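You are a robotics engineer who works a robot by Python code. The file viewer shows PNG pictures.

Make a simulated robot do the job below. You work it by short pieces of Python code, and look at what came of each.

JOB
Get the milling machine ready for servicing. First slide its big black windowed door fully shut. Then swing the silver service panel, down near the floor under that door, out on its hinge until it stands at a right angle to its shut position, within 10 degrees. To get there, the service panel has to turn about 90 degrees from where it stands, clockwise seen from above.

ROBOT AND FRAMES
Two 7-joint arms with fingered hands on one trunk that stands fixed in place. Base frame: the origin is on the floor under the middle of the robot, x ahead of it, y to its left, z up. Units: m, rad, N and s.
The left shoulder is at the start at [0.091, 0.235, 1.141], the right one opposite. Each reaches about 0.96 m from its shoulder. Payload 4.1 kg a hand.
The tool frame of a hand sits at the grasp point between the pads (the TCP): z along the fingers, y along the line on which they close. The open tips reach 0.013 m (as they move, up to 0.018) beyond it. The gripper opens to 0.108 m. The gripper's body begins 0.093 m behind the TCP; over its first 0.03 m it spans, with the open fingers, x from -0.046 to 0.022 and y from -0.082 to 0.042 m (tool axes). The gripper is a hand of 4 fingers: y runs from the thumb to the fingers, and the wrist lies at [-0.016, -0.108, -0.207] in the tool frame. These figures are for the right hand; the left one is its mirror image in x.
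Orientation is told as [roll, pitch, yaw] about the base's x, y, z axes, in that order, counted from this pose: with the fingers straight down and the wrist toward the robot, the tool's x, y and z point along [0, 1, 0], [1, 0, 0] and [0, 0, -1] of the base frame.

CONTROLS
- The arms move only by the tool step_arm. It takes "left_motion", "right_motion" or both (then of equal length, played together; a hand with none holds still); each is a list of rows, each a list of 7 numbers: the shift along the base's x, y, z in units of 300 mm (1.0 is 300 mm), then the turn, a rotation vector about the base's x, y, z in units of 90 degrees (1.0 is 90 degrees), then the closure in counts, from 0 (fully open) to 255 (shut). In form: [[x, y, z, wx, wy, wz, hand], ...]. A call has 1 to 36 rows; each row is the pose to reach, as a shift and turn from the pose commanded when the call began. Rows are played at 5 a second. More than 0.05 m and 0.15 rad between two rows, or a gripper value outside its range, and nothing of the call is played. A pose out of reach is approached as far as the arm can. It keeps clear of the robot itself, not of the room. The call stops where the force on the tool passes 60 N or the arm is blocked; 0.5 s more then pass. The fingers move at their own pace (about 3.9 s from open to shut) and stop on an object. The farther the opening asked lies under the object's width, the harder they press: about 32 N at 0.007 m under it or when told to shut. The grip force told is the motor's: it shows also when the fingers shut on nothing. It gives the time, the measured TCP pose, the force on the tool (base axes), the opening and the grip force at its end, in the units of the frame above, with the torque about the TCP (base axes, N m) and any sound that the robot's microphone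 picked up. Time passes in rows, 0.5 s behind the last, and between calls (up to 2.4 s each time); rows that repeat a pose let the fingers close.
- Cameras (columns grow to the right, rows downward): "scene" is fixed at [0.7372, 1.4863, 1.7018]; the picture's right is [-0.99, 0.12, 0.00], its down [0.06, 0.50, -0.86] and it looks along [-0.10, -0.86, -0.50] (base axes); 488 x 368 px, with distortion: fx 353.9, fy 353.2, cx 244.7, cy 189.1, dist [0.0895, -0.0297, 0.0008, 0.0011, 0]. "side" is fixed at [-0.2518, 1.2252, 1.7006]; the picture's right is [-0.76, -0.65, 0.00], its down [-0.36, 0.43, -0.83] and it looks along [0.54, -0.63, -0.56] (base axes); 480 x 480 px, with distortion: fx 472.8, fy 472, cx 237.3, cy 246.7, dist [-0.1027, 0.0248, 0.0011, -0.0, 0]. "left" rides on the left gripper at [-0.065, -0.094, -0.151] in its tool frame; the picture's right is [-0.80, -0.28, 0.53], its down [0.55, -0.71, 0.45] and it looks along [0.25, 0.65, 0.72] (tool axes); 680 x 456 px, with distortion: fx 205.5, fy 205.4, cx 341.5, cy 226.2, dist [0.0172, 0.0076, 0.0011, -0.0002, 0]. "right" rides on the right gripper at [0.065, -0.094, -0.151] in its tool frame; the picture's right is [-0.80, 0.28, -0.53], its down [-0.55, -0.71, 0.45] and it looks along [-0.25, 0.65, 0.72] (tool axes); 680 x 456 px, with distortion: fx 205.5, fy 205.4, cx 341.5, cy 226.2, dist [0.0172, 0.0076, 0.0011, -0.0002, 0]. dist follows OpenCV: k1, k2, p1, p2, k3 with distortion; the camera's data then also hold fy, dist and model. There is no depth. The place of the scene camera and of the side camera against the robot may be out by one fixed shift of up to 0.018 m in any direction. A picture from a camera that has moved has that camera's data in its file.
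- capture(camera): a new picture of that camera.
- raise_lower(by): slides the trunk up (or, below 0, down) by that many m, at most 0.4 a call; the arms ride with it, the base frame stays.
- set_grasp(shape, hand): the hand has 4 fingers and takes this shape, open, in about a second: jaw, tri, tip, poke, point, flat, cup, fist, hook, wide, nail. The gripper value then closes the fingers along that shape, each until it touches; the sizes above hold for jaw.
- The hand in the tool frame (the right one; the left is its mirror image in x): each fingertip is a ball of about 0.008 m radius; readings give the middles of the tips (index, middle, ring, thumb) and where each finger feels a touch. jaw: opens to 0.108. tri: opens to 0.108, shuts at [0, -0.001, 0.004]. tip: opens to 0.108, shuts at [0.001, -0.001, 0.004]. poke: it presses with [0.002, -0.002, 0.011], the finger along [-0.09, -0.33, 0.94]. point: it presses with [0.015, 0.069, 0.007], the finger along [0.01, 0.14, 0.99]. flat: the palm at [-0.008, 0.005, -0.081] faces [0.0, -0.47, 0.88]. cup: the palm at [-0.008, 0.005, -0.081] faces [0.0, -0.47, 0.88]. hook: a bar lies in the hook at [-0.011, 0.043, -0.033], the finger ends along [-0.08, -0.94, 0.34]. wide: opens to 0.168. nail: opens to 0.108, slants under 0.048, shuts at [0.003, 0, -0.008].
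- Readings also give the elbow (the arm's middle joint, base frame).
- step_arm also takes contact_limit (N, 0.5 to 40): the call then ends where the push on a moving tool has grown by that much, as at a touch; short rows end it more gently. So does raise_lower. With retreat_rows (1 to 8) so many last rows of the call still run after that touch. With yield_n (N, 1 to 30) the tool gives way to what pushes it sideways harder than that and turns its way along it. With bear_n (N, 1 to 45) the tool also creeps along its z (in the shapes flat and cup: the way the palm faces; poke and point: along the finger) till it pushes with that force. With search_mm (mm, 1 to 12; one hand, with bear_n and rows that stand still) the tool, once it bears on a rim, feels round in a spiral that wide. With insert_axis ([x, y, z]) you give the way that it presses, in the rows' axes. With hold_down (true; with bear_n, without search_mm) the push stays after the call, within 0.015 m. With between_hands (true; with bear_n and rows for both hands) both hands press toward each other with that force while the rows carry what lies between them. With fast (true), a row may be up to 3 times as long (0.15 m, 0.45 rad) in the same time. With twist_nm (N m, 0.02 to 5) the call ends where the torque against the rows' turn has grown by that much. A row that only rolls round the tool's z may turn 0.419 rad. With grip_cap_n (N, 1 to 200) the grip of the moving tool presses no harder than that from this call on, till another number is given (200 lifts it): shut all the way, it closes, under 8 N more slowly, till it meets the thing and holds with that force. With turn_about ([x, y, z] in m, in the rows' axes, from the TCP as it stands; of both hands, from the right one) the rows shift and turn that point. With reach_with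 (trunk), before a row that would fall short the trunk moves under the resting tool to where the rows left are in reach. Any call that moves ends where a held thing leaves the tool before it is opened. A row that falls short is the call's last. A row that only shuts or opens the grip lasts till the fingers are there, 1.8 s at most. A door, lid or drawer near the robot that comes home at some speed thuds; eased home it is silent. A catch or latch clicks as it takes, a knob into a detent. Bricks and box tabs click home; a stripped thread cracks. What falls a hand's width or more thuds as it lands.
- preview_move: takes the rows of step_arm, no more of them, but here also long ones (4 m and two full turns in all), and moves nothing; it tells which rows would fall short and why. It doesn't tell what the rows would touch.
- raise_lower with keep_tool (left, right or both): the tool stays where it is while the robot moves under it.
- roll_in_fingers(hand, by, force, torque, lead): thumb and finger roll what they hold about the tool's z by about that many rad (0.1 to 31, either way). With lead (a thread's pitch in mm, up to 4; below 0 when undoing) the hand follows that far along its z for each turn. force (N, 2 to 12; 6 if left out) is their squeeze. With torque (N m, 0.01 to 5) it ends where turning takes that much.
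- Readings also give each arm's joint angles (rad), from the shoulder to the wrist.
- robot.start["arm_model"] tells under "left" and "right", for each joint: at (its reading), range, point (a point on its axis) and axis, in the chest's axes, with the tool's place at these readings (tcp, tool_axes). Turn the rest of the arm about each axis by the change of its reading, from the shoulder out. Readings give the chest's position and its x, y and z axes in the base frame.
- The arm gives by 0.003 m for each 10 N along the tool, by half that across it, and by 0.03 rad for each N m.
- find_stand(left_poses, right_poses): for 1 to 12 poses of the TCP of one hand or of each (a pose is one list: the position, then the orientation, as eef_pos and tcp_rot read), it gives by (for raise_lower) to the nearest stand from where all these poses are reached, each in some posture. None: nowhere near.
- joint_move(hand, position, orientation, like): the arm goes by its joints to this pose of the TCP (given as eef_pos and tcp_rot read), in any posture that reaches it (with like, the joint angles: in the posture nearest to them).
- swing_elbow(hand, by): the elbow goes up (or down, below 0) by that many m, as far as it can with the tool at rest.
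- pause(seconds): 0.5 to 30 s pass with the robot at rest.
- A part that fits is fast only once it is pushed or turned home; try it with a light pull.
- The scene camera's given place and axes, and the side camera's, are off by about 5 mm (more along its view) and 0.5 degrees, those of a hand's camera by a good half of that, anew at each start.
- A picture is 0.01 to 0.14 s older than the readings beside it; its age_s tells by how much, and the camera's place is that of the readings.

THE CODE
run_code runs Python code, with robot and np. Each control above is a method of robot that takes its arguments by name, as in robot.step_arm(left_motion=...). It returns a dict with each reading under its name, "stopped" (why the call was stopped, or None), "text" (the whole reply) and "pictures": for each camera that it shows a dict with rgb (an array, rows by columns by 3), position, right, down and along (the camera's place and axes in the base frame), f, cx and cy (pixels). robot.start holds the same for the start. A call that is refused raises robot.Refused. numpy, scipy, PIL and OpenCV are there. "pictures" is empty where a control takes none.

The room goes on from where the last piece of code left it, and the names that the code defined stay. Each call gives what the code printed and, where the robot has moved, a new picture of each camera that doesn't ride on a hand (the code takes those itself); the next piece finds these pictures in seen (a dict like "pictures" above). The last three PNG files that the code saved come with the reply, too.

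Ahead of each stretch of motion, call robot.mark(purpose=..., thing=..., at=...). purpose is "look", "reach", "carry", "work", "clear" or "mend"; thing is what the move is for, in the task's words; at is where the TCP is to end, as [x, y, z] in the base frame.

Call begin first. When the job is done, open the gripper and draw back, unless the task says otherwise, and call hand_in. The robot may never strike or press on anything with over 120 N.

Request:
begin()

```text
The code runs in /workdir/runs/start0.
time_s: 0.0
left_eef_pos: [0.5253, 0.4273, 1.2928]
left_tcp_rot: [0.0, 0.001, 0.001]
left_wrist_force: [-0.2, 0.5, 0.3]
left_moment: [0.01, 0.01, 0.01]
left_width: 0.1079
left_gripper_force: 0.1
left_shape: jaw
left_fingertips: [[-0.0089, 0.0607, 0.0034], [0.0099, 0.0615, 0.0036], [0.028, 0.0621, 0.0008], [0.007, -0.0609, 0.0023]]
left_joint angles: [1.304, 1.501, -0.288, 1.894, 1.614, -1.901, 0.721]
left_elbow: [0.2421, 0.5755, 1.2359]
right_eef_pos: [0.5888, -0.035, 1.2854]
right_tcp_rot: [-0.001, 0.003, -0.001]
right_wrist_force: [0.2, 0.2, -0.4]
right_moment: [-0.02, 0.0, 0.03]
right_width: 0.108
right_gripper_force: 0.1
right_shape: jaw
right_fingertips: [[0.0081, 0.0613, 0.0042], [-0.0097, 0.0625, 0.0045], [-0.0281, 0.0623, 0.0002], [-0.0072, -0.0614, 0.0019]]
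right_joint angles: [1.852, 0.757, -0.838, 1.813, 1.417, -1.948, 1.381]
right_elbow: [0.4254, -0.3387, 1.3092]
trunk travel left (down, up): [-0.632, 0.308]
chest position: [0.003, 0.0023, 1.1258]
chest axes: [[1.0, -0.0002, -0.0038], [0.0002, 1.0, -0.0015], [0.0038, 0.0015, 1.0]]
at 0 s; pictures: scene, side
```

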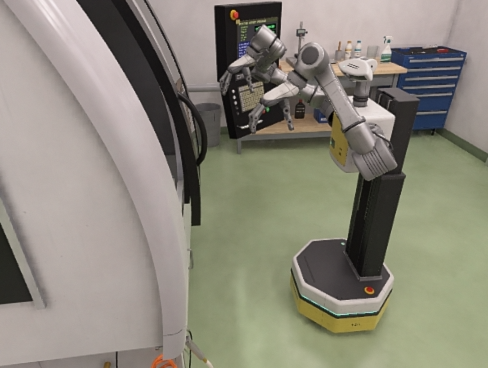

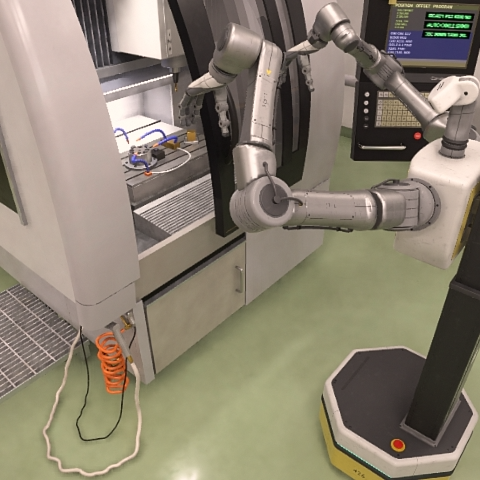

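```python
from PIL import Image
import cv2, json
print({k:(v if k not in('pictures','text') else None) for k,v in robot.start.items()})
P={}
for c in ['scene','side','left','right']:
    r=robot.capture(camera=c)
    P[c]=r['pictures'][c]
    print(c,{k:v for k,v in P[c].items() if k!='rgb'})
def save(p,name,s=2,box=None):
    im=Image.fromarray(np.asarray(p['rgb']).astype('uint8'))
    if box: im=im.crop(box)
    im=im.resize((int(im.width*s),int(im.height*s)),Image.BICUBIC); im.save(name)
save(P['left'],'l.png');save(P['right'],'r.png');save(P['side'],'s.png',2.5)
```

```text
{'stopped': None, 'text': None, 'time_s': 0.0, 'left_eef_pos': [0.5253, 0.4273, 1.2928], 'left_tcp_rot': [0.0, 0.001, 0.001], 'left_wrist_force': [-0.2, 0.5, 0.3], 'left_moment': [0.01, 0.01, 0.01], 'left_width': 0.1079, 'left_gripper_force': 0.1, 'left_shape': 'jaw', 'left_fingertips': [[-0.0089, 0.0607, 0.0034], [0.0099, 0.0615, 0.0036], [0.028, 0.0621, 0.0008], [0.007, -0.0609, 0.0023]], 'left_joint angles': [1.304, 1.501, -0.288, 1.894, 1.614, -1.901, 0.721], 'left_elbow': [0.2421, 0.5755, 1.2359], 'right_eef_pos': [0.5888, -0.035, 1.2854], 'right_tcp_rot': [-0.001, 0.003, -0.001], 'right_wrist_force': [0.2, 0.2, -0.4], 'right_moment': [-0.02, 0.0, 0.03], 'right_width': 0.108, 'right_gripper_force': 0.1, 'right_shape': 'jaw', 'right_fingertips': [[0.0081, 0.0613, 0.0042], [-0.0097, 0.0625, 0.0045], [-0.0281, 0.0623, 0.0002], [-0.0072, -0.0614, 0.0019]], 'right_joint angles': [1.852, 0.757, -0.838, 1.813, 1.417, -1.948, 1.381], 'right_elbow': [0.4254, -0.3387, 1.3092], 'trunk travel left (down, up)': [-0.632, 0.308], 'chest position': [0.003, 0.0023, 1.1258], 'chest axes': [[1.0, -0.0002, -0.0038], [0.0002, 1.0, -0.0015], [0.0038, 0.0015, 1.0]], 'pictures': None, 'arm_model': {'left': {'at': [1.30411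, 1.50133, -0.28833, 1.89421, 1.61443, -1.89997, 0.7203], 'range': [[-1.15192, 2.96706], [-0.40143, 2.56563], [-2.56563, 2.56563], [0.03491, 2.51327], [-2.86234, 2.86234], [-2.00713, 2.00713], [-3.00197, 3.00197]], 'point': [[0.0657, 0.164, 0.0008], [0.0866, 0.2328, 0.0163], [0.1266, 0.3383, 0.0378], [0.2357, 0.5735, 0.1128], [0.2901, 0.5313, 0.199], [0.4071, 0.4398, 0.3795], [0.4405, 0.4399, 0.3358]], 'axis': [[0.0011, -0.9549, -0.2969], [0.2601, -0.2864, 0.9221], [-0.3477, -0.9187, -0.1873], [0.7897, -0.1792, -0.5868], [-0.3688, 0.6256, -0.6874], [-0.5243, -0.7507, -0.402], [-0.6071, -0.0015, 0.7947]], 'slides': [False, False, False, False, False, False, False], 'tcp': [0.5167, 0.424, 0.1732], 'tool_axes': [[0.0001, 1.0, 0.002], [1.0, -0.0001, 0.0066], [0.0066, 0.002, -1.0]]}, 'right': {'at': [1.85162, 0.7573, -0.83811, 1.81392, 1.41668, -1.94744, 1.37968], 'range': [[-1.15192, 2.96706], [-0.40143, 2.56563], [-2.56563, 2.56563], [0.03491, 2.51327], [-2.86234, 2.86234], [-2.00713, 2.00713], [-3.00197, 3.00197]], 'point': [[0.0657, -0.1673, 0.0003], [0.0865, -0.2328, 0.0268], [0.1854, -0.2728, 0.0694], [0.4201, -0.3394, 0.1847], [0.4386, -0.2473, 0.2423], [0.4709, -0.055, 0.3712], [0.5043, -0.0549, 0.3275]], 'axis': [[-0.0011, -0.9558, 0.2941], [0.2806, -0.2826, -0.9173], [0.8607, -0.3489, 0.3708], [-0.4928, -0.3876, 0.7791], [-0.0829, 0.9122, 0.4013], [0.7803, -0.1911, 0.5955], [0.6069, 0.0016, -0.7948]], 'slides': [False, False, False, False, False, False, False], 'tcp': [0.5805, -0.0384, 0.165], 'tool_axes': [[0.0, 1.0, 0.002], [1.0, 0.0, 0.0064], [0.0064, 0.002, -1.0]]}}}
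scene {'position': array([0.7372, 1.4863, 1.7018]), 'right': array([-0.9932,  0.1165,  0.    ]), 'down': array([ 0.0586,  0.5   , -0.864 ]), 'along': array([-0.1006, -0.8582, -0.5034]), 'f': 353.9, 'cx': 244.7, 'cy': 189.1, 'fy': 353.2, 'dist': array([ 0.0895, -0.0297,  0.0008,  0.0011,  0.    ]), 'model': 'radial', 'age_s': 0.101}
side {'position': array([-0.2518,  1.2252,  1.7006]), 'right': array([-0.762 , -0.6476,  0.    ]), 'down': array([-0.3636,  0.4279, -0.8275]), 'along': array([ 0.5359, -0.6305, -0.5615]), 'f': 472.8, 'cx': 237.3, 'cy': 246.7, 'fy': 472.0, 'dist': array([-0.1027,  0.0248,  0.0011, -0.    ,  0.    ]), 'model': 'radial', 'age_s': 0.099}
left {'position': array([0.4327, 0.3634, 1.4442]), 'right': array([-0.2828, -0.7984, -0.5317]), 'down': array([-0.7066,  0.5482, -0.4474]), 'along': array([ 0.6487,  0.2492, -0.7191]), 'f': 205.5, 'cx': 341.5, 'cy': 226.2, 'fy': 205.4, 'dist': array([ 0.0172,  0.0076,  0.0011, -0.0002,  0.    ]), 'model': 'radial', 'age_s': 0.103}
right {'position': array([0.4977, 0.0302, 1.4377]), 'right': array([ 0.284 , -0.7968,  0.5333]), 'down': array([-0.7062, -0.55  , -0.4458]), 'along': array([ 0.6486, -0.25  , -0.7189]), 'f': 205.5, 'cx': 341.5, 'cy': 226.2, 'fy': 205.4, 'dist': array([ 0.0172,  0.0076,  0.0011, -0.0002,  0.    ]), 'model': 'radial', 'age_s': 0.115}
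at 0 s; pictures: l.png, r.png, s.png
```

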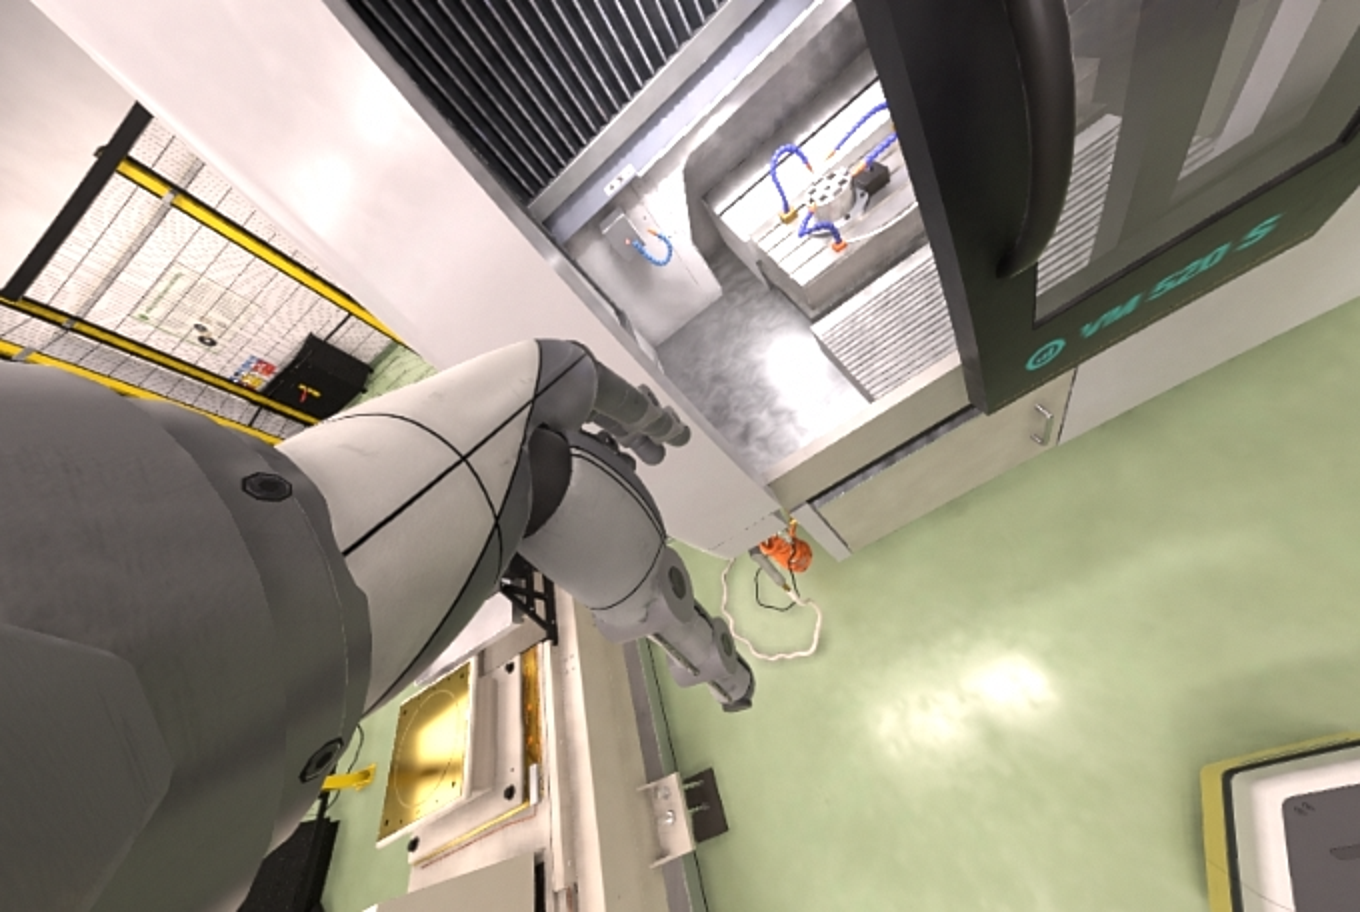

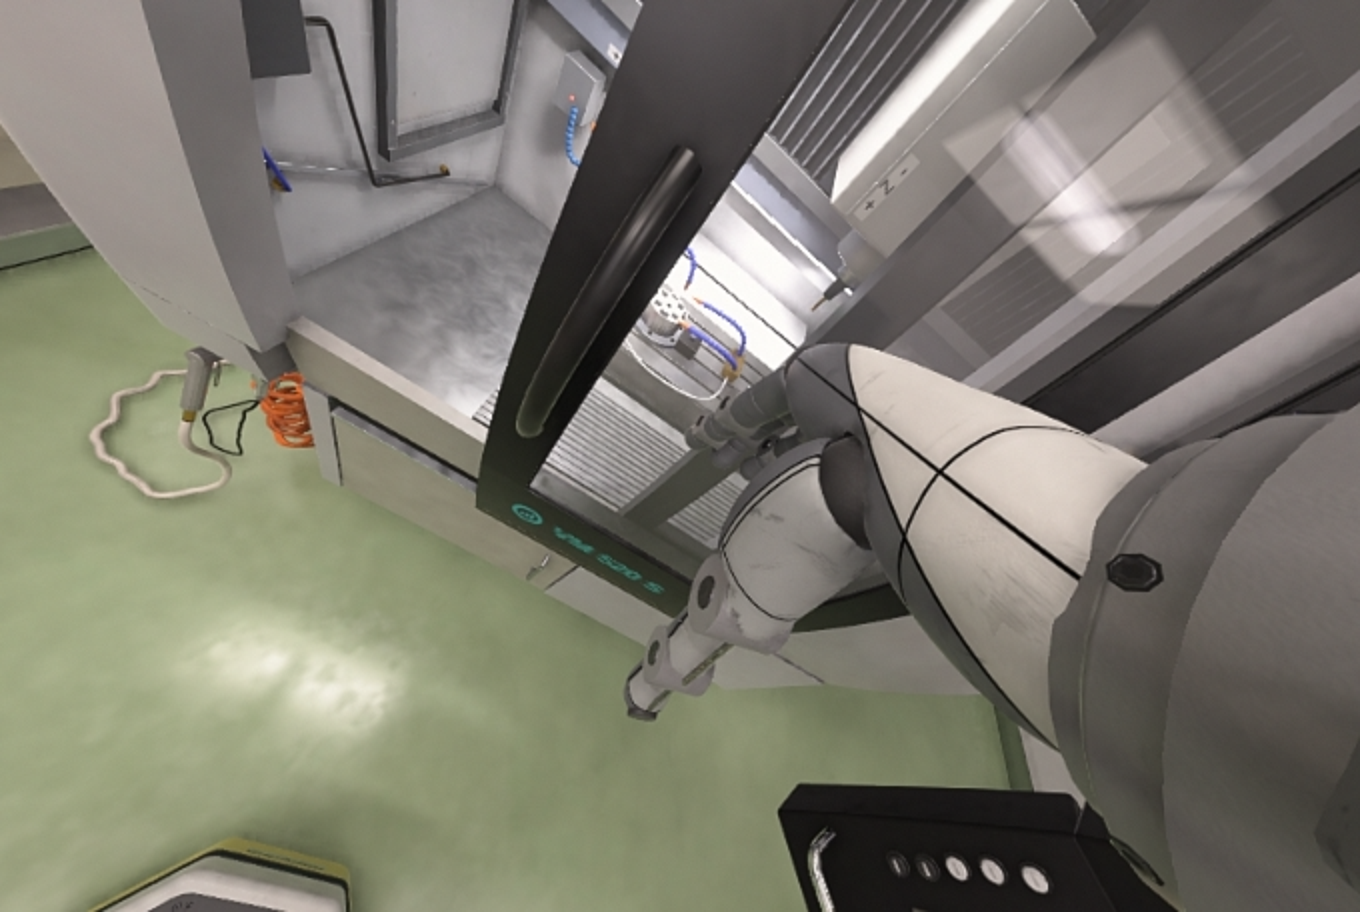

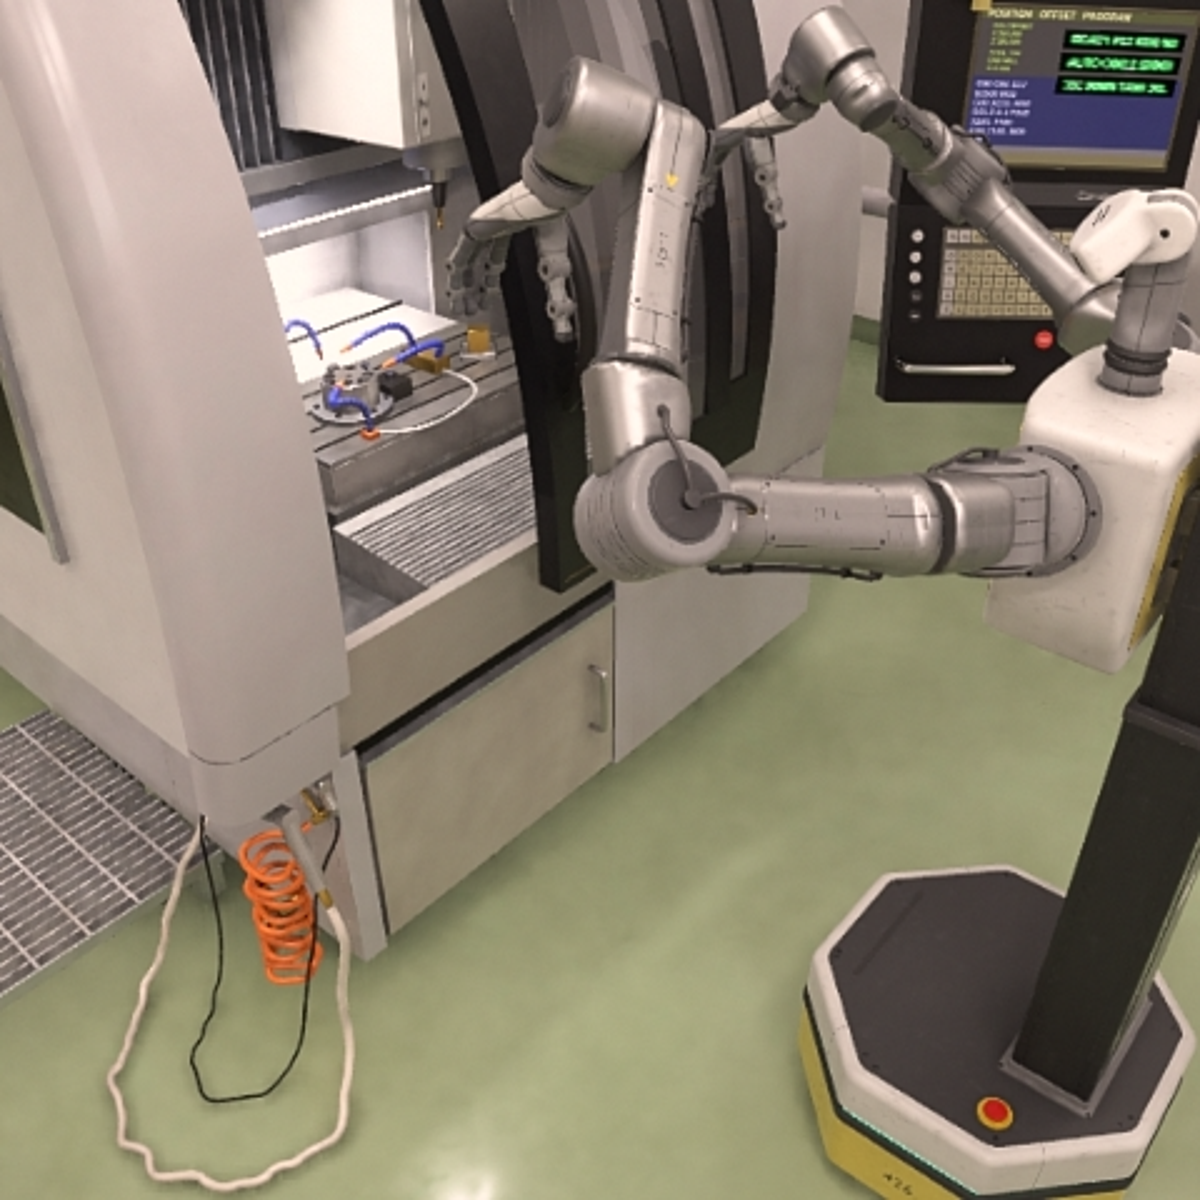

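```python
def Kof(p): return np.array([[p['f'],0,p['cx']],[0,p.get('fy',p['f']),p['cy']],[0,0,1.]])
def Rof(p): return np.array([p['right'],p['down'],p['along']],float)
def ray(p,u,v):
    x=cv2.undistortPointsIter(np.array([[[u,v]]],float),Kof(p),np.array(p['dist'],float),None,None,(3,100,1e-9))[0,0]
    d=Rof(p).T@np.array([x[0],x[1],1.]); return np.array(p['position'],float),d/np.linalg.norm(d)
def proj(p,X):
    X=np.atleast_2d(np.array(X,float)); Xc=(X-p['position'])@Rof(p).T
    uv,_=cv2.projectPoints(Xc,np.zeros(3),np.zeros(3),Kof(p),np.array(p['dist'],float)); return uv[:,0,:]
def tri(*obs):
    A=np.zeros((3,3));b=np.zeros(3);rs=[]
    for p,u,v in obs:
        o,d=ray(p,u,v);M=np.eye(3)-np.outer(d,d);A+=M;b+=M@o;rs.append((o,M))
    X=np.linalg.solve(A,b)
    return X.round(4),[round(float(np.linalg.norm(M@(X-o))),4) for o,M in rs]
def onplane(p,u,v,ax,val):
    o,d=ray(p,u,v); return (o+d*(val-o[ax])/d[ax]).round(4)
from PIL import ImageDraw
def zoom(p,name,box,s=6,gamma=1.0,step=10,pts=None):
    a=np.asarray(p['rgb']).astype(float)/255
    im=Image.fromarray((a**gamma*255).astype('uint8')).crop(box)
    im=im.resize((im.width*s,im.height*s),Image.BICUBIC)
    d=ImageDraw.Draw(im)
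    for u in range((box[0]+step-1)//step*step,box[2],step):
        x=(u-box[0]+.5)*s; d.line([x,0,x,8],fill=(255,0,0)); d.text((x+2,8),str(u),fill=(255,0,0))
        for v in range((box[1]+step-1)//step*step,box[3],step):
            y=(v-box[1]+.5)*s; d.ellipse([x-1,y-1,x+1,y+1],fill=(255,0,0))
    for v in range((box[1]+step-1)//step*step,box[3],step):
        y=(v-box[1]+.5)*s; d.line([0,y,8,y],fill=(255,0,0)); d.text((10,y-5),str(v),fill=(255,0,0))
    if pts is not None:
        for u,v in proj(p,pts):
            x=(u-box[0]+.5)*s;y=(v-box[1]+.5)*s; d.ellipse([x-3,y-3,x+3,y+3],outline=(0,255,255))
    im.save(name)
zoom(P['left'],'a.png',(380,0,680,300),4,0.6,20)
zoom(P['right'],'b.png',(110,30,410,330),4,0.6,20)
zoom(P['scene'],'c.png',(90,0,330,368),4,0.6,20)
```

```text
at 0 s; pictures: a.png, b.png, c.png
```

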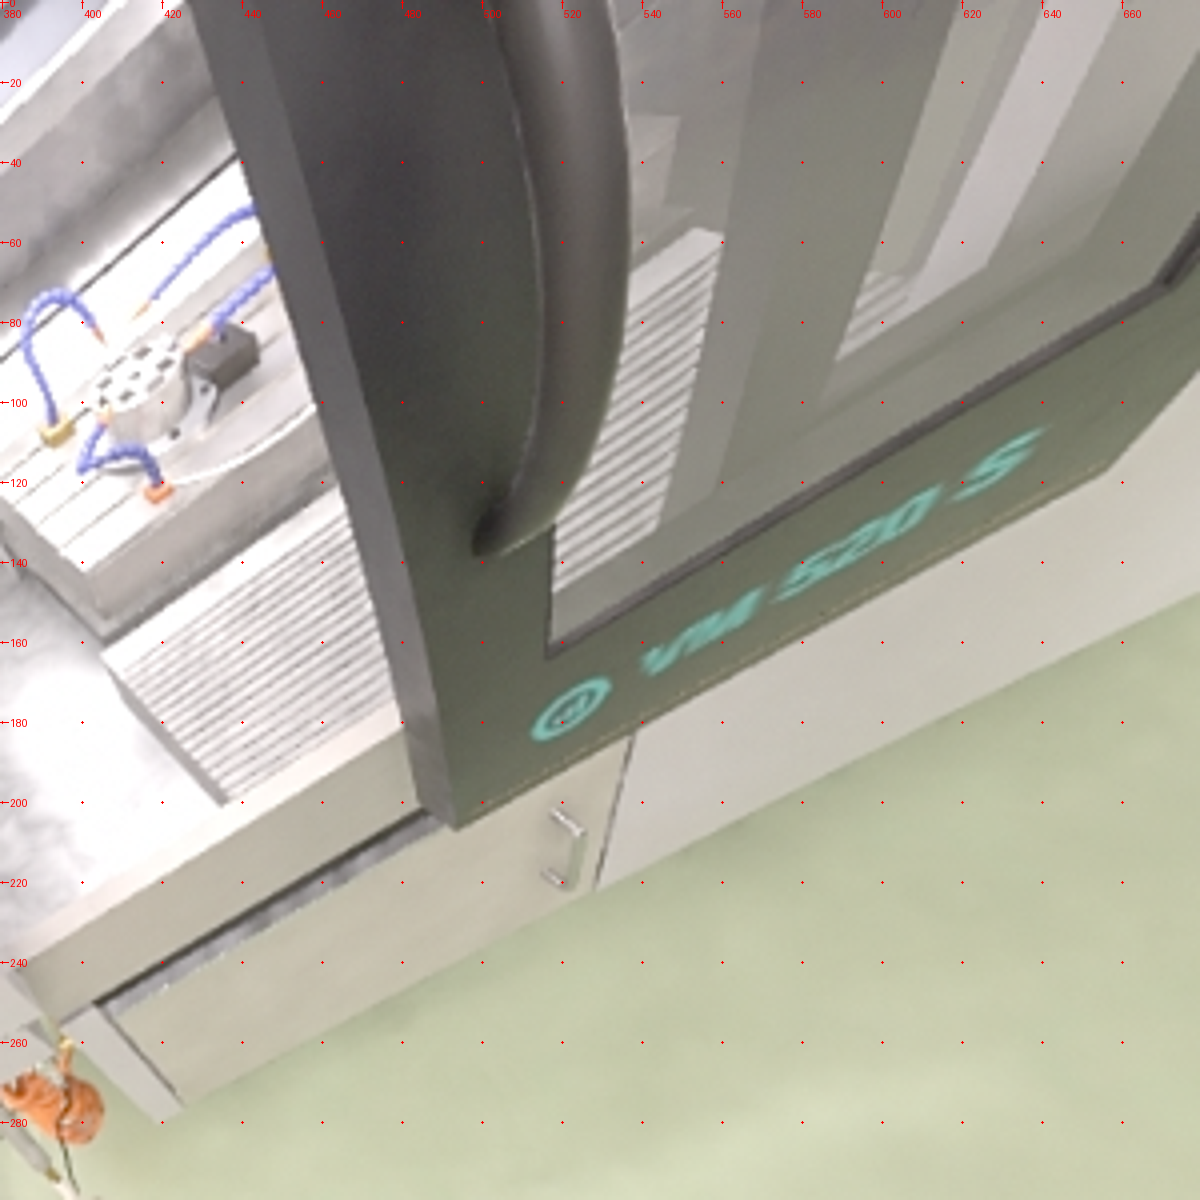

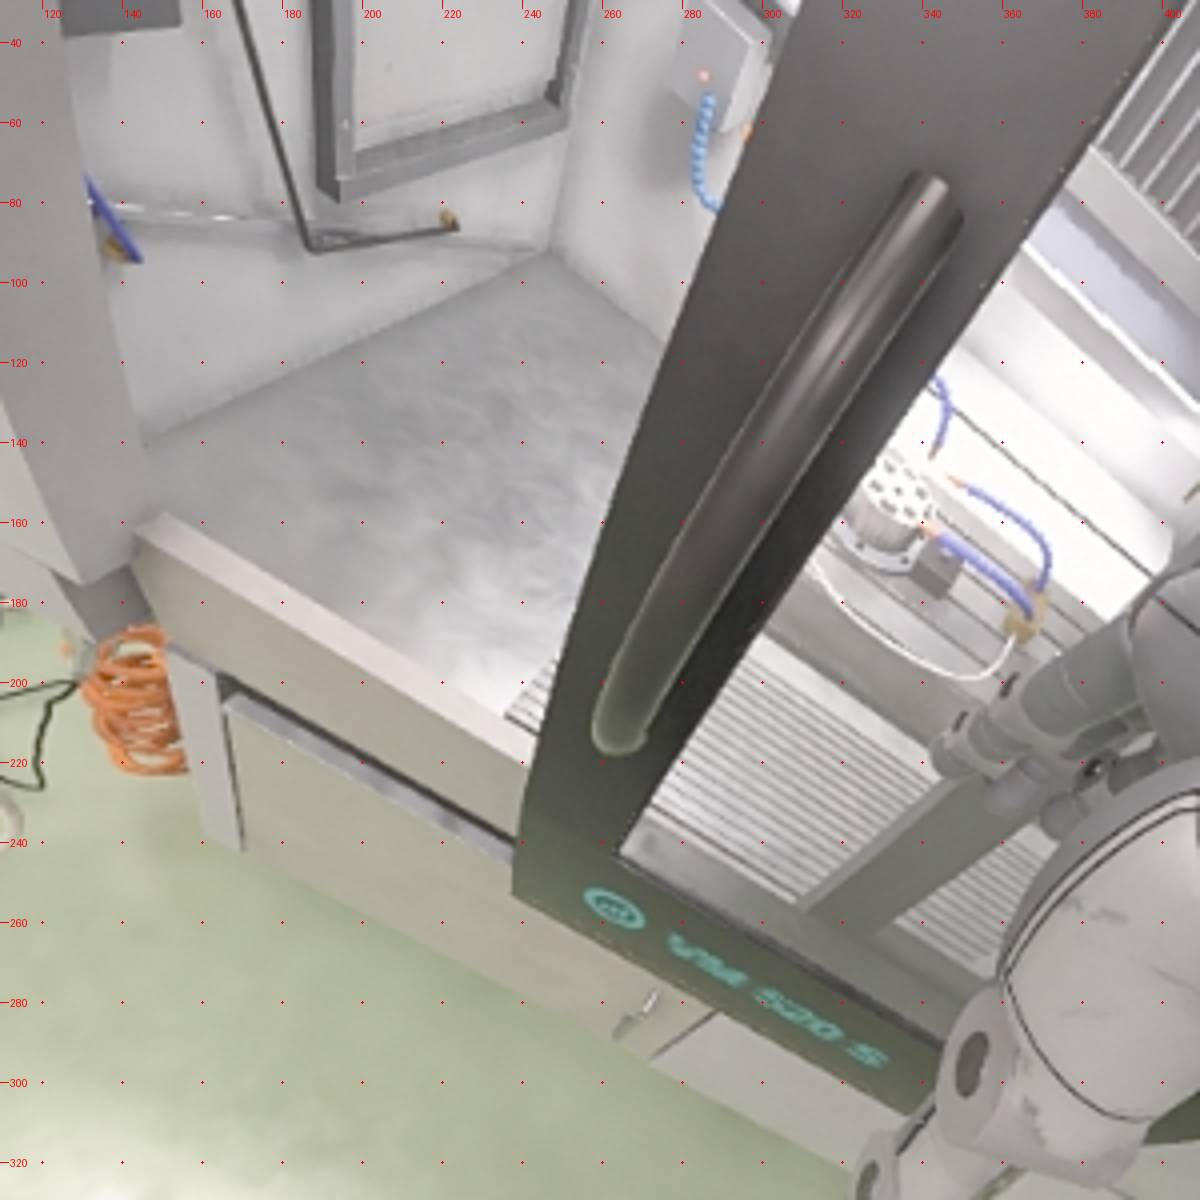

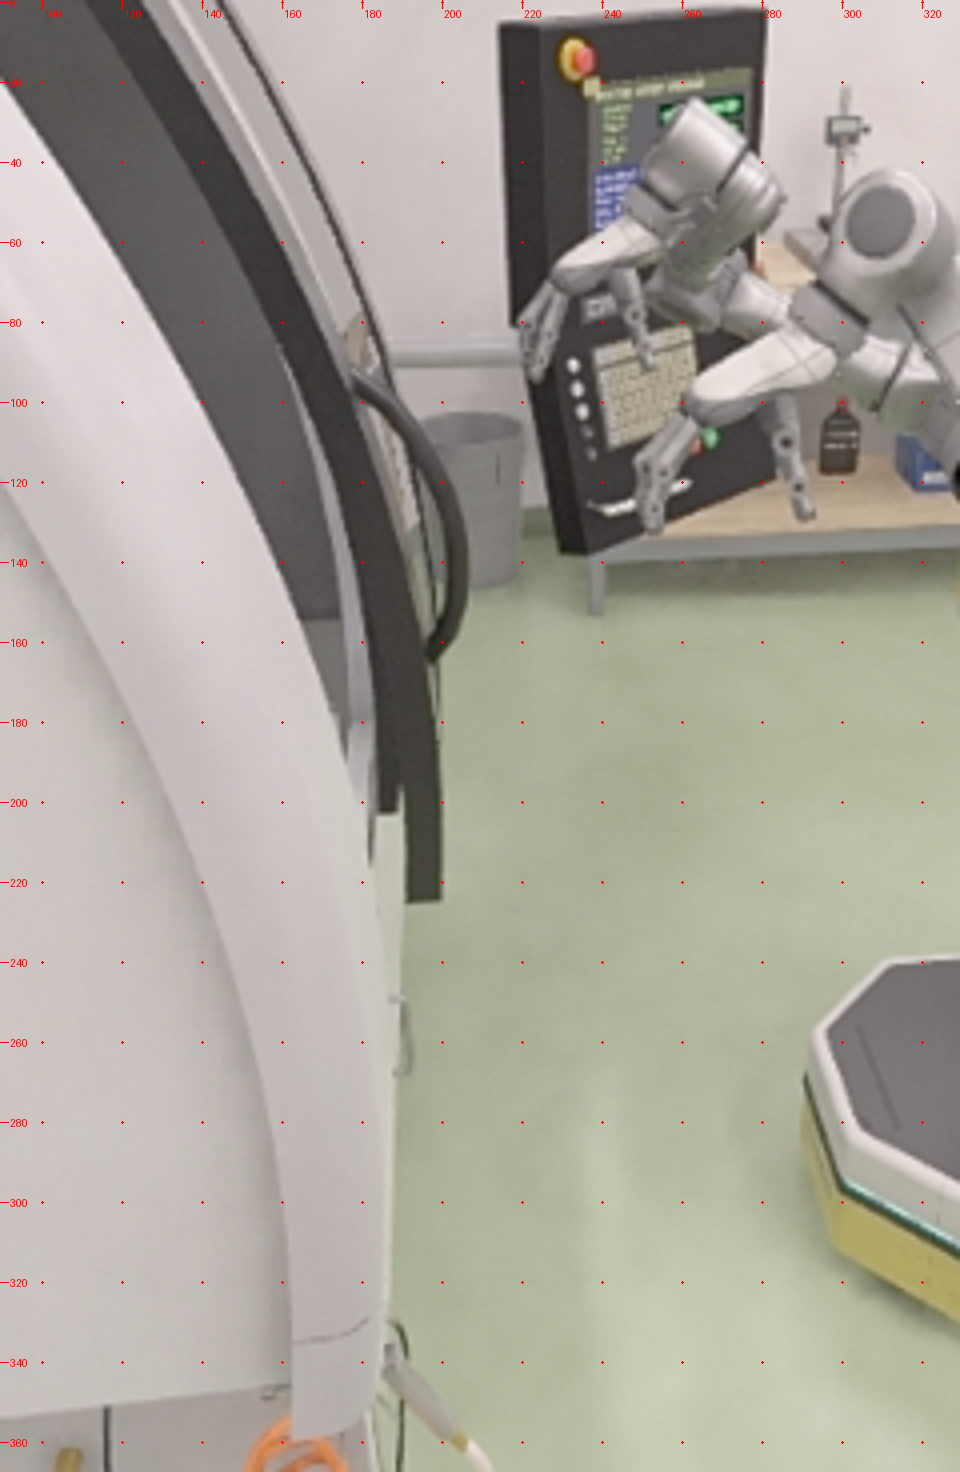

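```python
L,R,S,C=P['left'],P['right'],P['side'],P['scene']
print('door bottom front-left',tri((L,493.5,206.8),(R,237.7,252.5),(S,223,236.5),(C,199.5,224.5)))
print('door bottom front-left LR',tri((L,493.5,206.8),(R,237.7,252.5)))
print('window corner',tri((L,516.3,164),(R,262,244.5)))
print('logo',tri((L,522,176.5),(R,263,256.5)))
print('S',tri((L,628,115.5),(R,326,293)))
print('door bottom right',tri((L,656,117),(S,301,179)))
print('handle low end',tri((L,502,134),(R,264,212),(C,196.5,163)))
print('handle top end',tri((R,343,79),(C,178,94)))
print('panel top-left',tri((L,406.5,252),(R,165.5,206.5),(S,145.8,305)))
print('panel bottom-left',tri((L,425.5,276),(R,170.5,242),(S,155.5,373)))
print('panel bottom-right',tri((L,528,221.5),(R,272,294),(S,244.8,305)))
print('handle top',tri((L,525,207.5),(S,241,269.5),(C,190.5,249.5)))
print('handle bot',tri((L,521.5,221.5),(R,263.5,288),(S,241,292),(C,191.5,267.5)))
print('sill left',tri((L,384,242),(R,143.5,163),(S,138.5,259.5)))
zoom(S,'a.png',(120,220,280,400),7,0.8,10)
zoom(L,'b.png',(490,170,560,240),14,0.8,10)
zoom(R,'c.png',(235,250,305,320),14,0.8,10)
```

```text
door bottom front-left (array([0.7902, 0.0887, 0.7003]), [0.0051, 0.0024, 0.0032, 0.0011])
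door bottom front-left LR (array([0.7967, 0.0879, 0.6842]), [0.0015, 0.0015])
window corner (array([0.7826, 0.0354, 0.8637]), [0.0011, 0.0011])
logo (array([0.7862, 0.012 , 0.7846]), [0.0005, 0.0005])
S (array([ 0.7874, -0.2373,  0.7815]), [0.0004, 0.0004])
door bottom right (array([ 0.6734, -0.1879,  0.8794]), [0.0397, 0.0397])
handle low end (array([0.7815, 0.0747, 1.0139]), [0.0068, 0.0032, 0.0065])
handle top end (array([0.8344, 0.0697, 1.3211]), [0.0003, 0.0003])
panel top-left (array([0.891 , 0.4222, 0.5156]), [0.0077, 0.0043, 0.0036])
panel bottom-left (array([0.8897, 0.428 , 0.1362]), [0.0064, 0.0056, 0.0052])
panel bottom-right (array([ 0.8985, -0.176 ,  0.1134]), [0.0042, 0.0062, 0.007])
handle top (array([ 0.8564, -0.0975,  0.4004]), [0.0039, 0.0054, 0.0027])
handle bot (array([ 0.8601, -0.0973,  0.2668]), [0.0049, 0.0045, 0.0084, 0.0029])
sill left (array([0.8611, 0.4517, 0.7585]), [0.0123, 0.0098, 0.0082])
at 0 s; pictures: a.png, b.png, c.png
```

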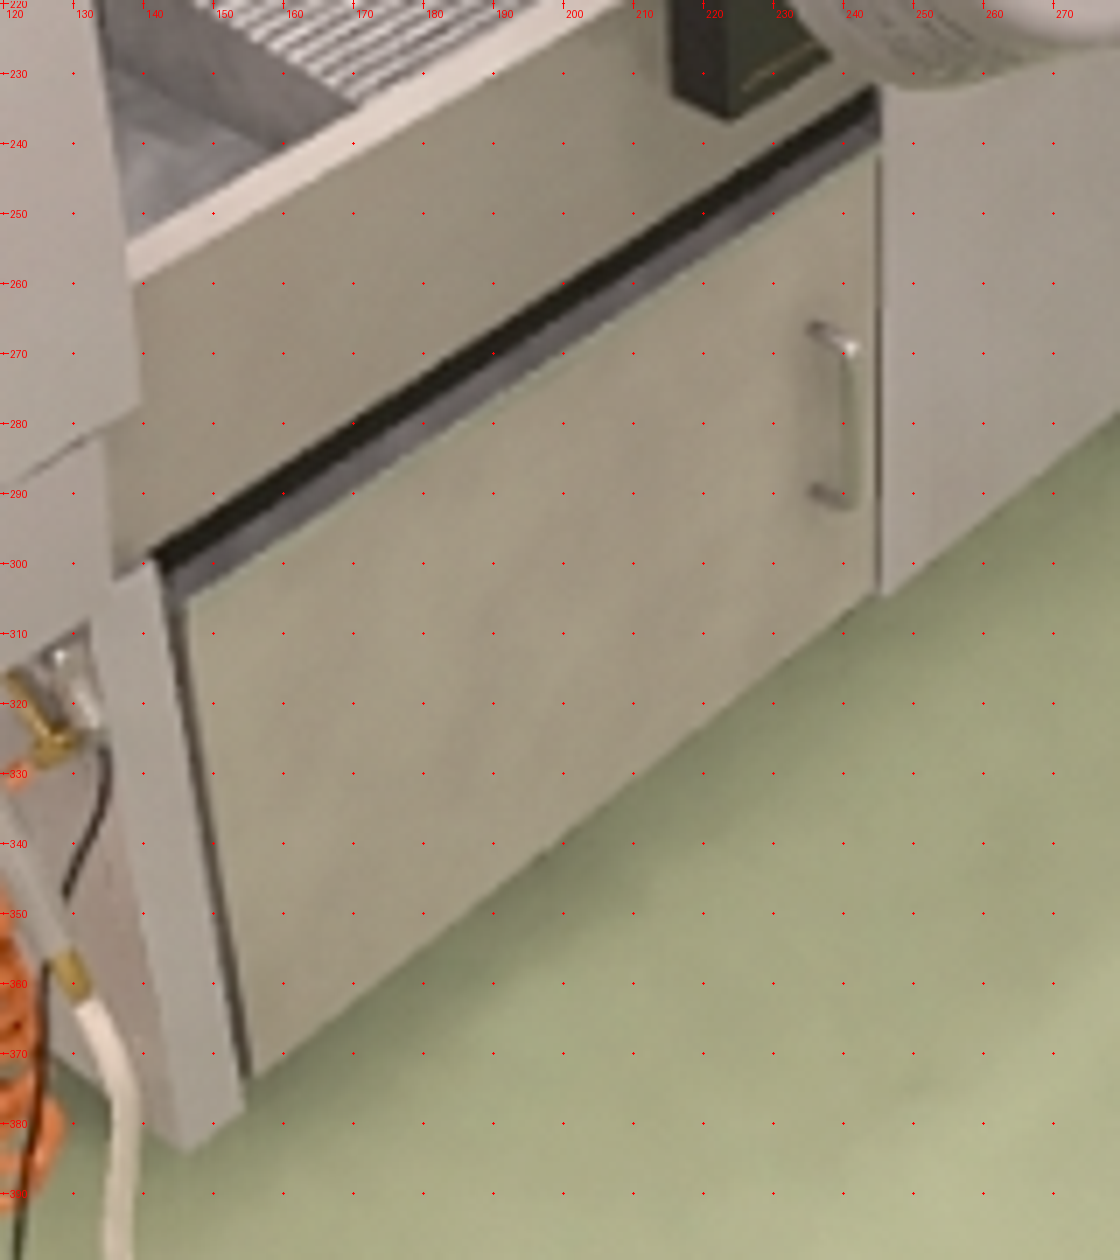

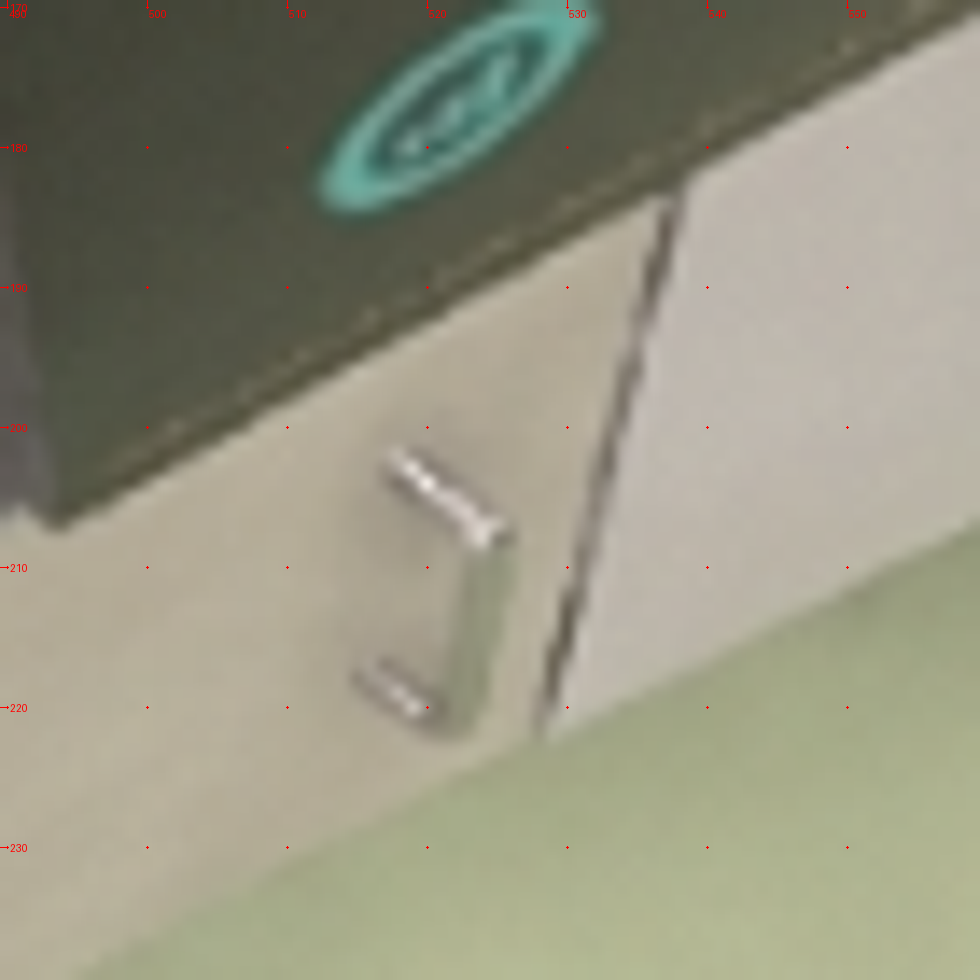

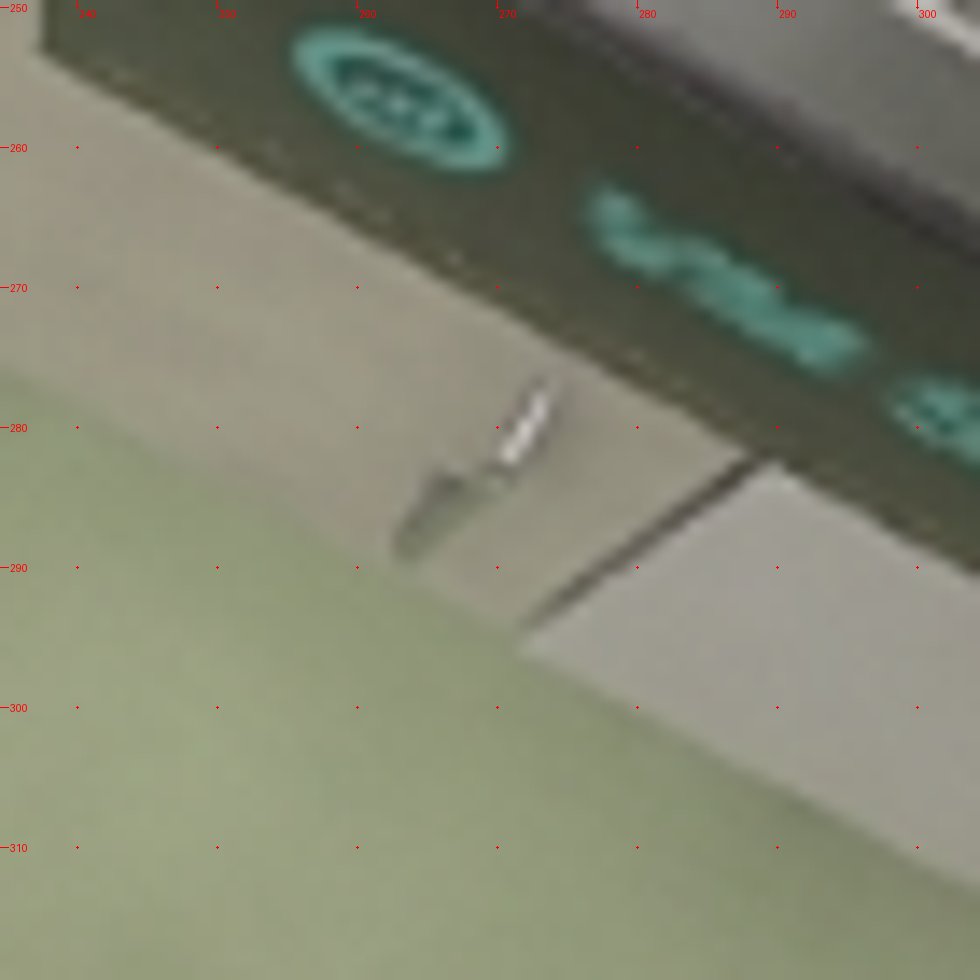

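```python
for y in (0.06,0.07):
  print('y',y)
  for uv in [(178,94),(186,99),(194,109),(200,121),(203.5,135),(204,147),(201.5,157),(197,163)]:
    X=onplane(C,*uv,1,y); print('C',X, proj(R,X).round(1),proj(L,X).round(1))
print('L centre')
for uv in [(517,0),(521,20),(524,40),(525.5,60),(525,80),(523,100),(517,120),(504,134)]:
    X=onplane(L,*uv,1,0.065);print(X,proj(R,X).round(1),proj(C,X).round(1))
print('L edges',onplane(L,514,60,1,0.065),onplane(L,537,60,1,0.065),onplane(L,503,0,1,.065),onplane(L,531,0,1,.065))
print('door front-left edge')
for uv in [(440,0),(451,40),(463,80),(474,120),(484,160),(493,205)]:
    for y in (0.09,0.11,0.13):
        X=onplane(L,*uv,1,y);print(uv,X,proj(R,X).round(1),proj(C,X).round(1))
print('base')
for uv in [(352,350),(324,382),(323,395),(338,443),(403,347)]:
    print(onplane(S,*uv,2,0.22),onplane(S,*uv,2,0.28))
print(tri((S,353,350),(C,311,240)),tri((S,324.5,382),(C,293,257)))
print('pendant',tri((S,354,160),(C,236,138)),tri((S,417,135),(C,263.5,111)))
print('jamb',tri((S,139,278),(R,130,175)))
```

```text
y 0.06
C [0.835  0.06   1.3182] [[347.3  86.1]] [[500.  -92.9]]
C [0.8057 0.06   1.2977] [[333.8 105.4]] [[517.2 -71.5]]
C [0.7773 0.06   1.2563] [[313.7 136.2]] [[530.7 -25.2]]
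C [0.7565 0.06   1.205 ] [[294.8 166.3]] [[536.9  24. ]]
C [0.7459 0.06   1.1431] [[279.3 192.2]] [[535.6  70.1]]
C [0.7471 0.06   1.0881] [[270.7 207.6]] [[529.8 100.6]]
C [0.7607 0.06   1.0413] [[267.7 214.6]] [[520.5 119.2]]
C [0.7822 0.06   1.0133] [[269.2 214.2]] [[510.8 126.2]]
y 0.07
C [0.8343 0.07   1.3209] [[342.6  79.2]] [[491.7 -87.4]]
C [0.8052 0.07   1.3005] [[328.9  98.7]] [[508.7 -66.2]]
C [0.777  0.07   1.2594] [[308.8 130.1]] [[522.5 -20.8]]
C [0.7564 0.07   1.2085] [[290.1 160.9]] [[529.4  27.4]]
C [0.7459 0.07   1.147 ] [[275.  187.6]] [[529.1  72.6]]
C [0.747  0.07   1.0924] [[266.8 203.6]] [[524.2 102.6]]
C [0.7606 0.07   1.046 ] [[264.2 210.9]] [[515.5 120.8]]
C [0.7819 0.07   1.0181] [[265.9 210.9]] [[506.3 127.7]]
L centre
[0.7879 0.065  1.2356] [[307.8 141.3]] [[191.7 114.4]]
[0.7774 0.065  1.2128] [[299.5 154.6]] [[194.7 119.8]]
[0.7681 0.065  1.1879] [[291.4 167.5]] [[197.5 125.5]]
[0.7608 0.065  1.1601] [[283.9 180. ]] [[199.7 131.7]]
[0.7567 0.065  1.1282] [[277.2 191.7]] [[201.2 138.8]]
[0.7554 0.065  1.0907] [[271.  202.8]] [[202. 147.]]
[0.763  0.065  1.0426] [[266.4 212.3]] [[201.  157.2]]
[0.793  0.065  0.9899] [[266.9 214.8]] [[194.9 168.3]]
L edges [0.7824 0.065  1.1567] [0.7413 0.065  1.1632] [0.8125 0.065  1.236 ] [0.7657 0.065  1.235 ]
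door front-left edge
(440, 0) [0.9253 0.09   1.2547] [[329.   93.3]] [[155.9 112.8]]
(440, 0) [0.8893 0.11   1.2686] [[316.7  83.5]] [[164.5 110.7]]
(440, 0) [0.8533 0.13   1.2825] [[301.3  71.3]] [[173.3 108.5]]
(451, 40) [0.9056 0.09   1.1928] [[311.2 123.7]] [[163.  127.7]]
(451, 40) [0.871  0.11   1.2112] [[299.4 115.5]] [[170.9 124.7]]
(451, 40) [0.8364 0.13   1.2296] [[284.8 105.3]] [[179.1 121.7]]
(463, 80) [0.8799 0.09   1.1178] [[292.7 155. ]] [[171.5 144.7]]
(463, 80) [0.8472 0.11   1.1417] [[281.4 148.2]] [[178.7 140.8]]
(463, 80) [0.8144 0.13   1.1655] [[267.5 140. ]] [[186.3 136.8]]
(474, 120) [0.8536 0.09   1.0237] [[274.4 186.3]] [[180.1 164.7]]
(474, 120) [0.8228 0.11   1.0545] [[263.9 180.9]] [[186.6 159.8]]
(474, 120) [0.792  0.13   1.0852] [[250.9 174.3]] [[193.4 154.8]]
(484, 160) [0.8257 0.09   0.9008] [[256.4 217.4]] [[188.9 188.9]]
(484, 160) [0.7969 0.11   0.9405] [[246.9 213.2]] [[194.8 183. ]]
(484, 160) [0.7682 0.13   0.9803] [[235.2 208.2]] [[200.8 176.8]]
(493, 205) [0.7943 0.09   0.6992] [[237.3 251.6]] [[198.9 224.9]]
(493, 205) [0.7679 0.11   0.7537] [[229.1 248.7]] [[203.8 217.5]]
(493, 205) [0.7414 0.13   0.8082] [[219.2 245.2]] [[209.1 209.7]]
base
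[ 0.2827 -0.1565  0.22  ] [ 0.261  -0.1005  0.28  ]
[0.2826 0.0674 0.22  ] [0.261  0.1143 0.28  ]
[0.2515 0.1242 0.22  ] [0.2311 0.1688 0.28  ]
[0.098  0.2687 0.22  ] [0.0839 0.3075 0.28  ]
[ 0.1199 -0.3129  0.22  ] [ 0.1049 -0.2506  0.28  ]
(array([0.2004, 0.0452, 0.4819]), [0.0305, 0.0305]) (array([0.2758, 0.0799, 0.3498]), [0.0736, 0.0736])
pendant (array([ 0.5584, -0.4829,  0.9021]), [0.0009, 0.0009]) (array([ 0.3703, -0.6431,  1.0122]), [0.0032, 0.0032])
jamb (array([0.8402, 0.468 , 0.7005]), [0.0028, 0.0028])
at 0 s; pictures: none, as the robot has not moved
```

```python
from scipy.spatial.transform import Rotation as Ro, Slerp
def hdir(p,a,b):
    A=onplane(p,*a,2,0.0);B=onplane(p,*b,2,0.0);d=A-B
    return np.degrees(np.arctan2(d[1],d[0])).round(2)
print(hdir(L,(493.5,207),(656,117)),hdir(R,(237.5,253),(336,308)),hdir(S,(155.5,373),(244.8,304.5)),hdir(S,(141.5,299),(244,232.5)),hdir(L,(425.5,276),(679,149)),hdir(L,(384,242),(480,186)))
print('door right',onplane(L,656,117,0,0.793))
print('thumbs',proj(C,[[0.5274,-0.042,1.2835],[0.4644,0.434,1.2905]]),proj(S,[[0.5274,-0.042,1.2835],[0.4644,0.434,1.2905]]))
R0=np.array([[0,1,0],[1,0,0],[0,0,-1.]]).T
def rot2R(r): return Ro.from_euler('xyz',r).as_matrix()@R0
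def R2rot(M): return Ro.from_matrix(M@R0.T).as_euler('xyz')
def Rtool(yaw,pitch=0,roll=0):
    # fingers along +x, thumb on the right, index on top; pitch>0 tips the fingers down
    B=np.array([[0,0,-1.],[0,1,0],[1,0,0]]).T
    return Ro.from_euler('xyz',[roll,pitch,yaw],degrees=True).as_matrix()@B
AM=robot.start['arm_model']
def fk(q,hand='left',chest=np.array([0.003,0.0023,1.1258])):
    m=AM[hand];Rm=np.eye(3);t=np.zeros(3);pts=[]
    for i in range(7):
        p=np.array(m['point'][i]);a=np.array(m['axis'][i]);a=a/np.linalg.norm(a)
        pts.append(Rm@p+t+chest)
        Ri=Ro.from_rotvec(a*(q[i]-m['at'][i])).as_matrix()
        t=t+Rm@(p-Ri@p);Rm=Rm@Ri
    return Rm@np.array(m['tcp'])+t+chest,Rm@np.array(m['tool_axes']).T,np.array(pts)
def rows_from(p0,M0,poses,grips):
    rows=[]
    if np.isscalar(grips): grips=[grips]*len(poses)
    for (p,M),g in zip(poses,grips):
        rv=Ro.from_matrix(M@M0.T).as_rotvec()/(np.pi/2)
        rows.append([*((np.array(p)-p0)/0.3),*rv,float(g)])
    return [[float(x) for x in r] for r in rows]
def ease(n,a=0.25):
    t=np.arange(1,n+1)/n; v=1/(1-a)
    return np.where(t<a,v*t*t/(2*a),np.where(t>1-a,1-v*(1-t)**2/(2*a),v*(t-a/2)))
def bez(ps,s):
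    ps=[np.array(p,float) for p in ps]
    while len(ps)>1: ps=[(1-s)*a+s*b for a,b in zip(ps[:-1],ps[1:])]
    return ps[0]
def slerp(A,B,s): return Ro.from_rotvec(Ro.from_matrix(B@A.T).as_rotvec()*s).as_matrix()@A
st=robot.start
p0=np.array(st['left_eef_pos']);M0=rot2R(st['left_tcp_rot'])
Mg=Rtool(-15)
H=np.array([0.752,0.068,1.125])
pre=H-Mg[:,2]*0.075
poses=[(bez([p0,[0.56,0.25,1.13],pre],s),slerp(M0,Mg,s)) for s in ease(22)]
rows=rows_from(p0,M0,poses+[(H,Mg),(H+[0,0.2,0],Mg),(H+[0,0.42,0],Mg)],0)
print(robot.preview_move(left_motion=rows)['text'])
zoom(C,'a.png',(160,60,310,180),8,0.6,10,pts=[[0.5274,-0.042,1.2835],[0.4644,0.434,1.2905]])
```

```text
90.06 90.03 89.35 90.38 89.56 88.32
door right [ 0.793  -0.3355  0.688 ]
thumbs [[251.72419978  93.56737854]
 [291.04950598 130.89603802]] [[310.20392971  92.66776129]
 [223.21322353 137.30186772]]
every row is in reach
left fingertips at the last pose, as now bent (base frame): [[0.771, 0.545, 1.135], [0.772, 0.546, 1.116], [0.768, 0.547, 1.098], [0.738, 0.428, 1.119]]
at 0 s; pictures: scene, side, a.png
```

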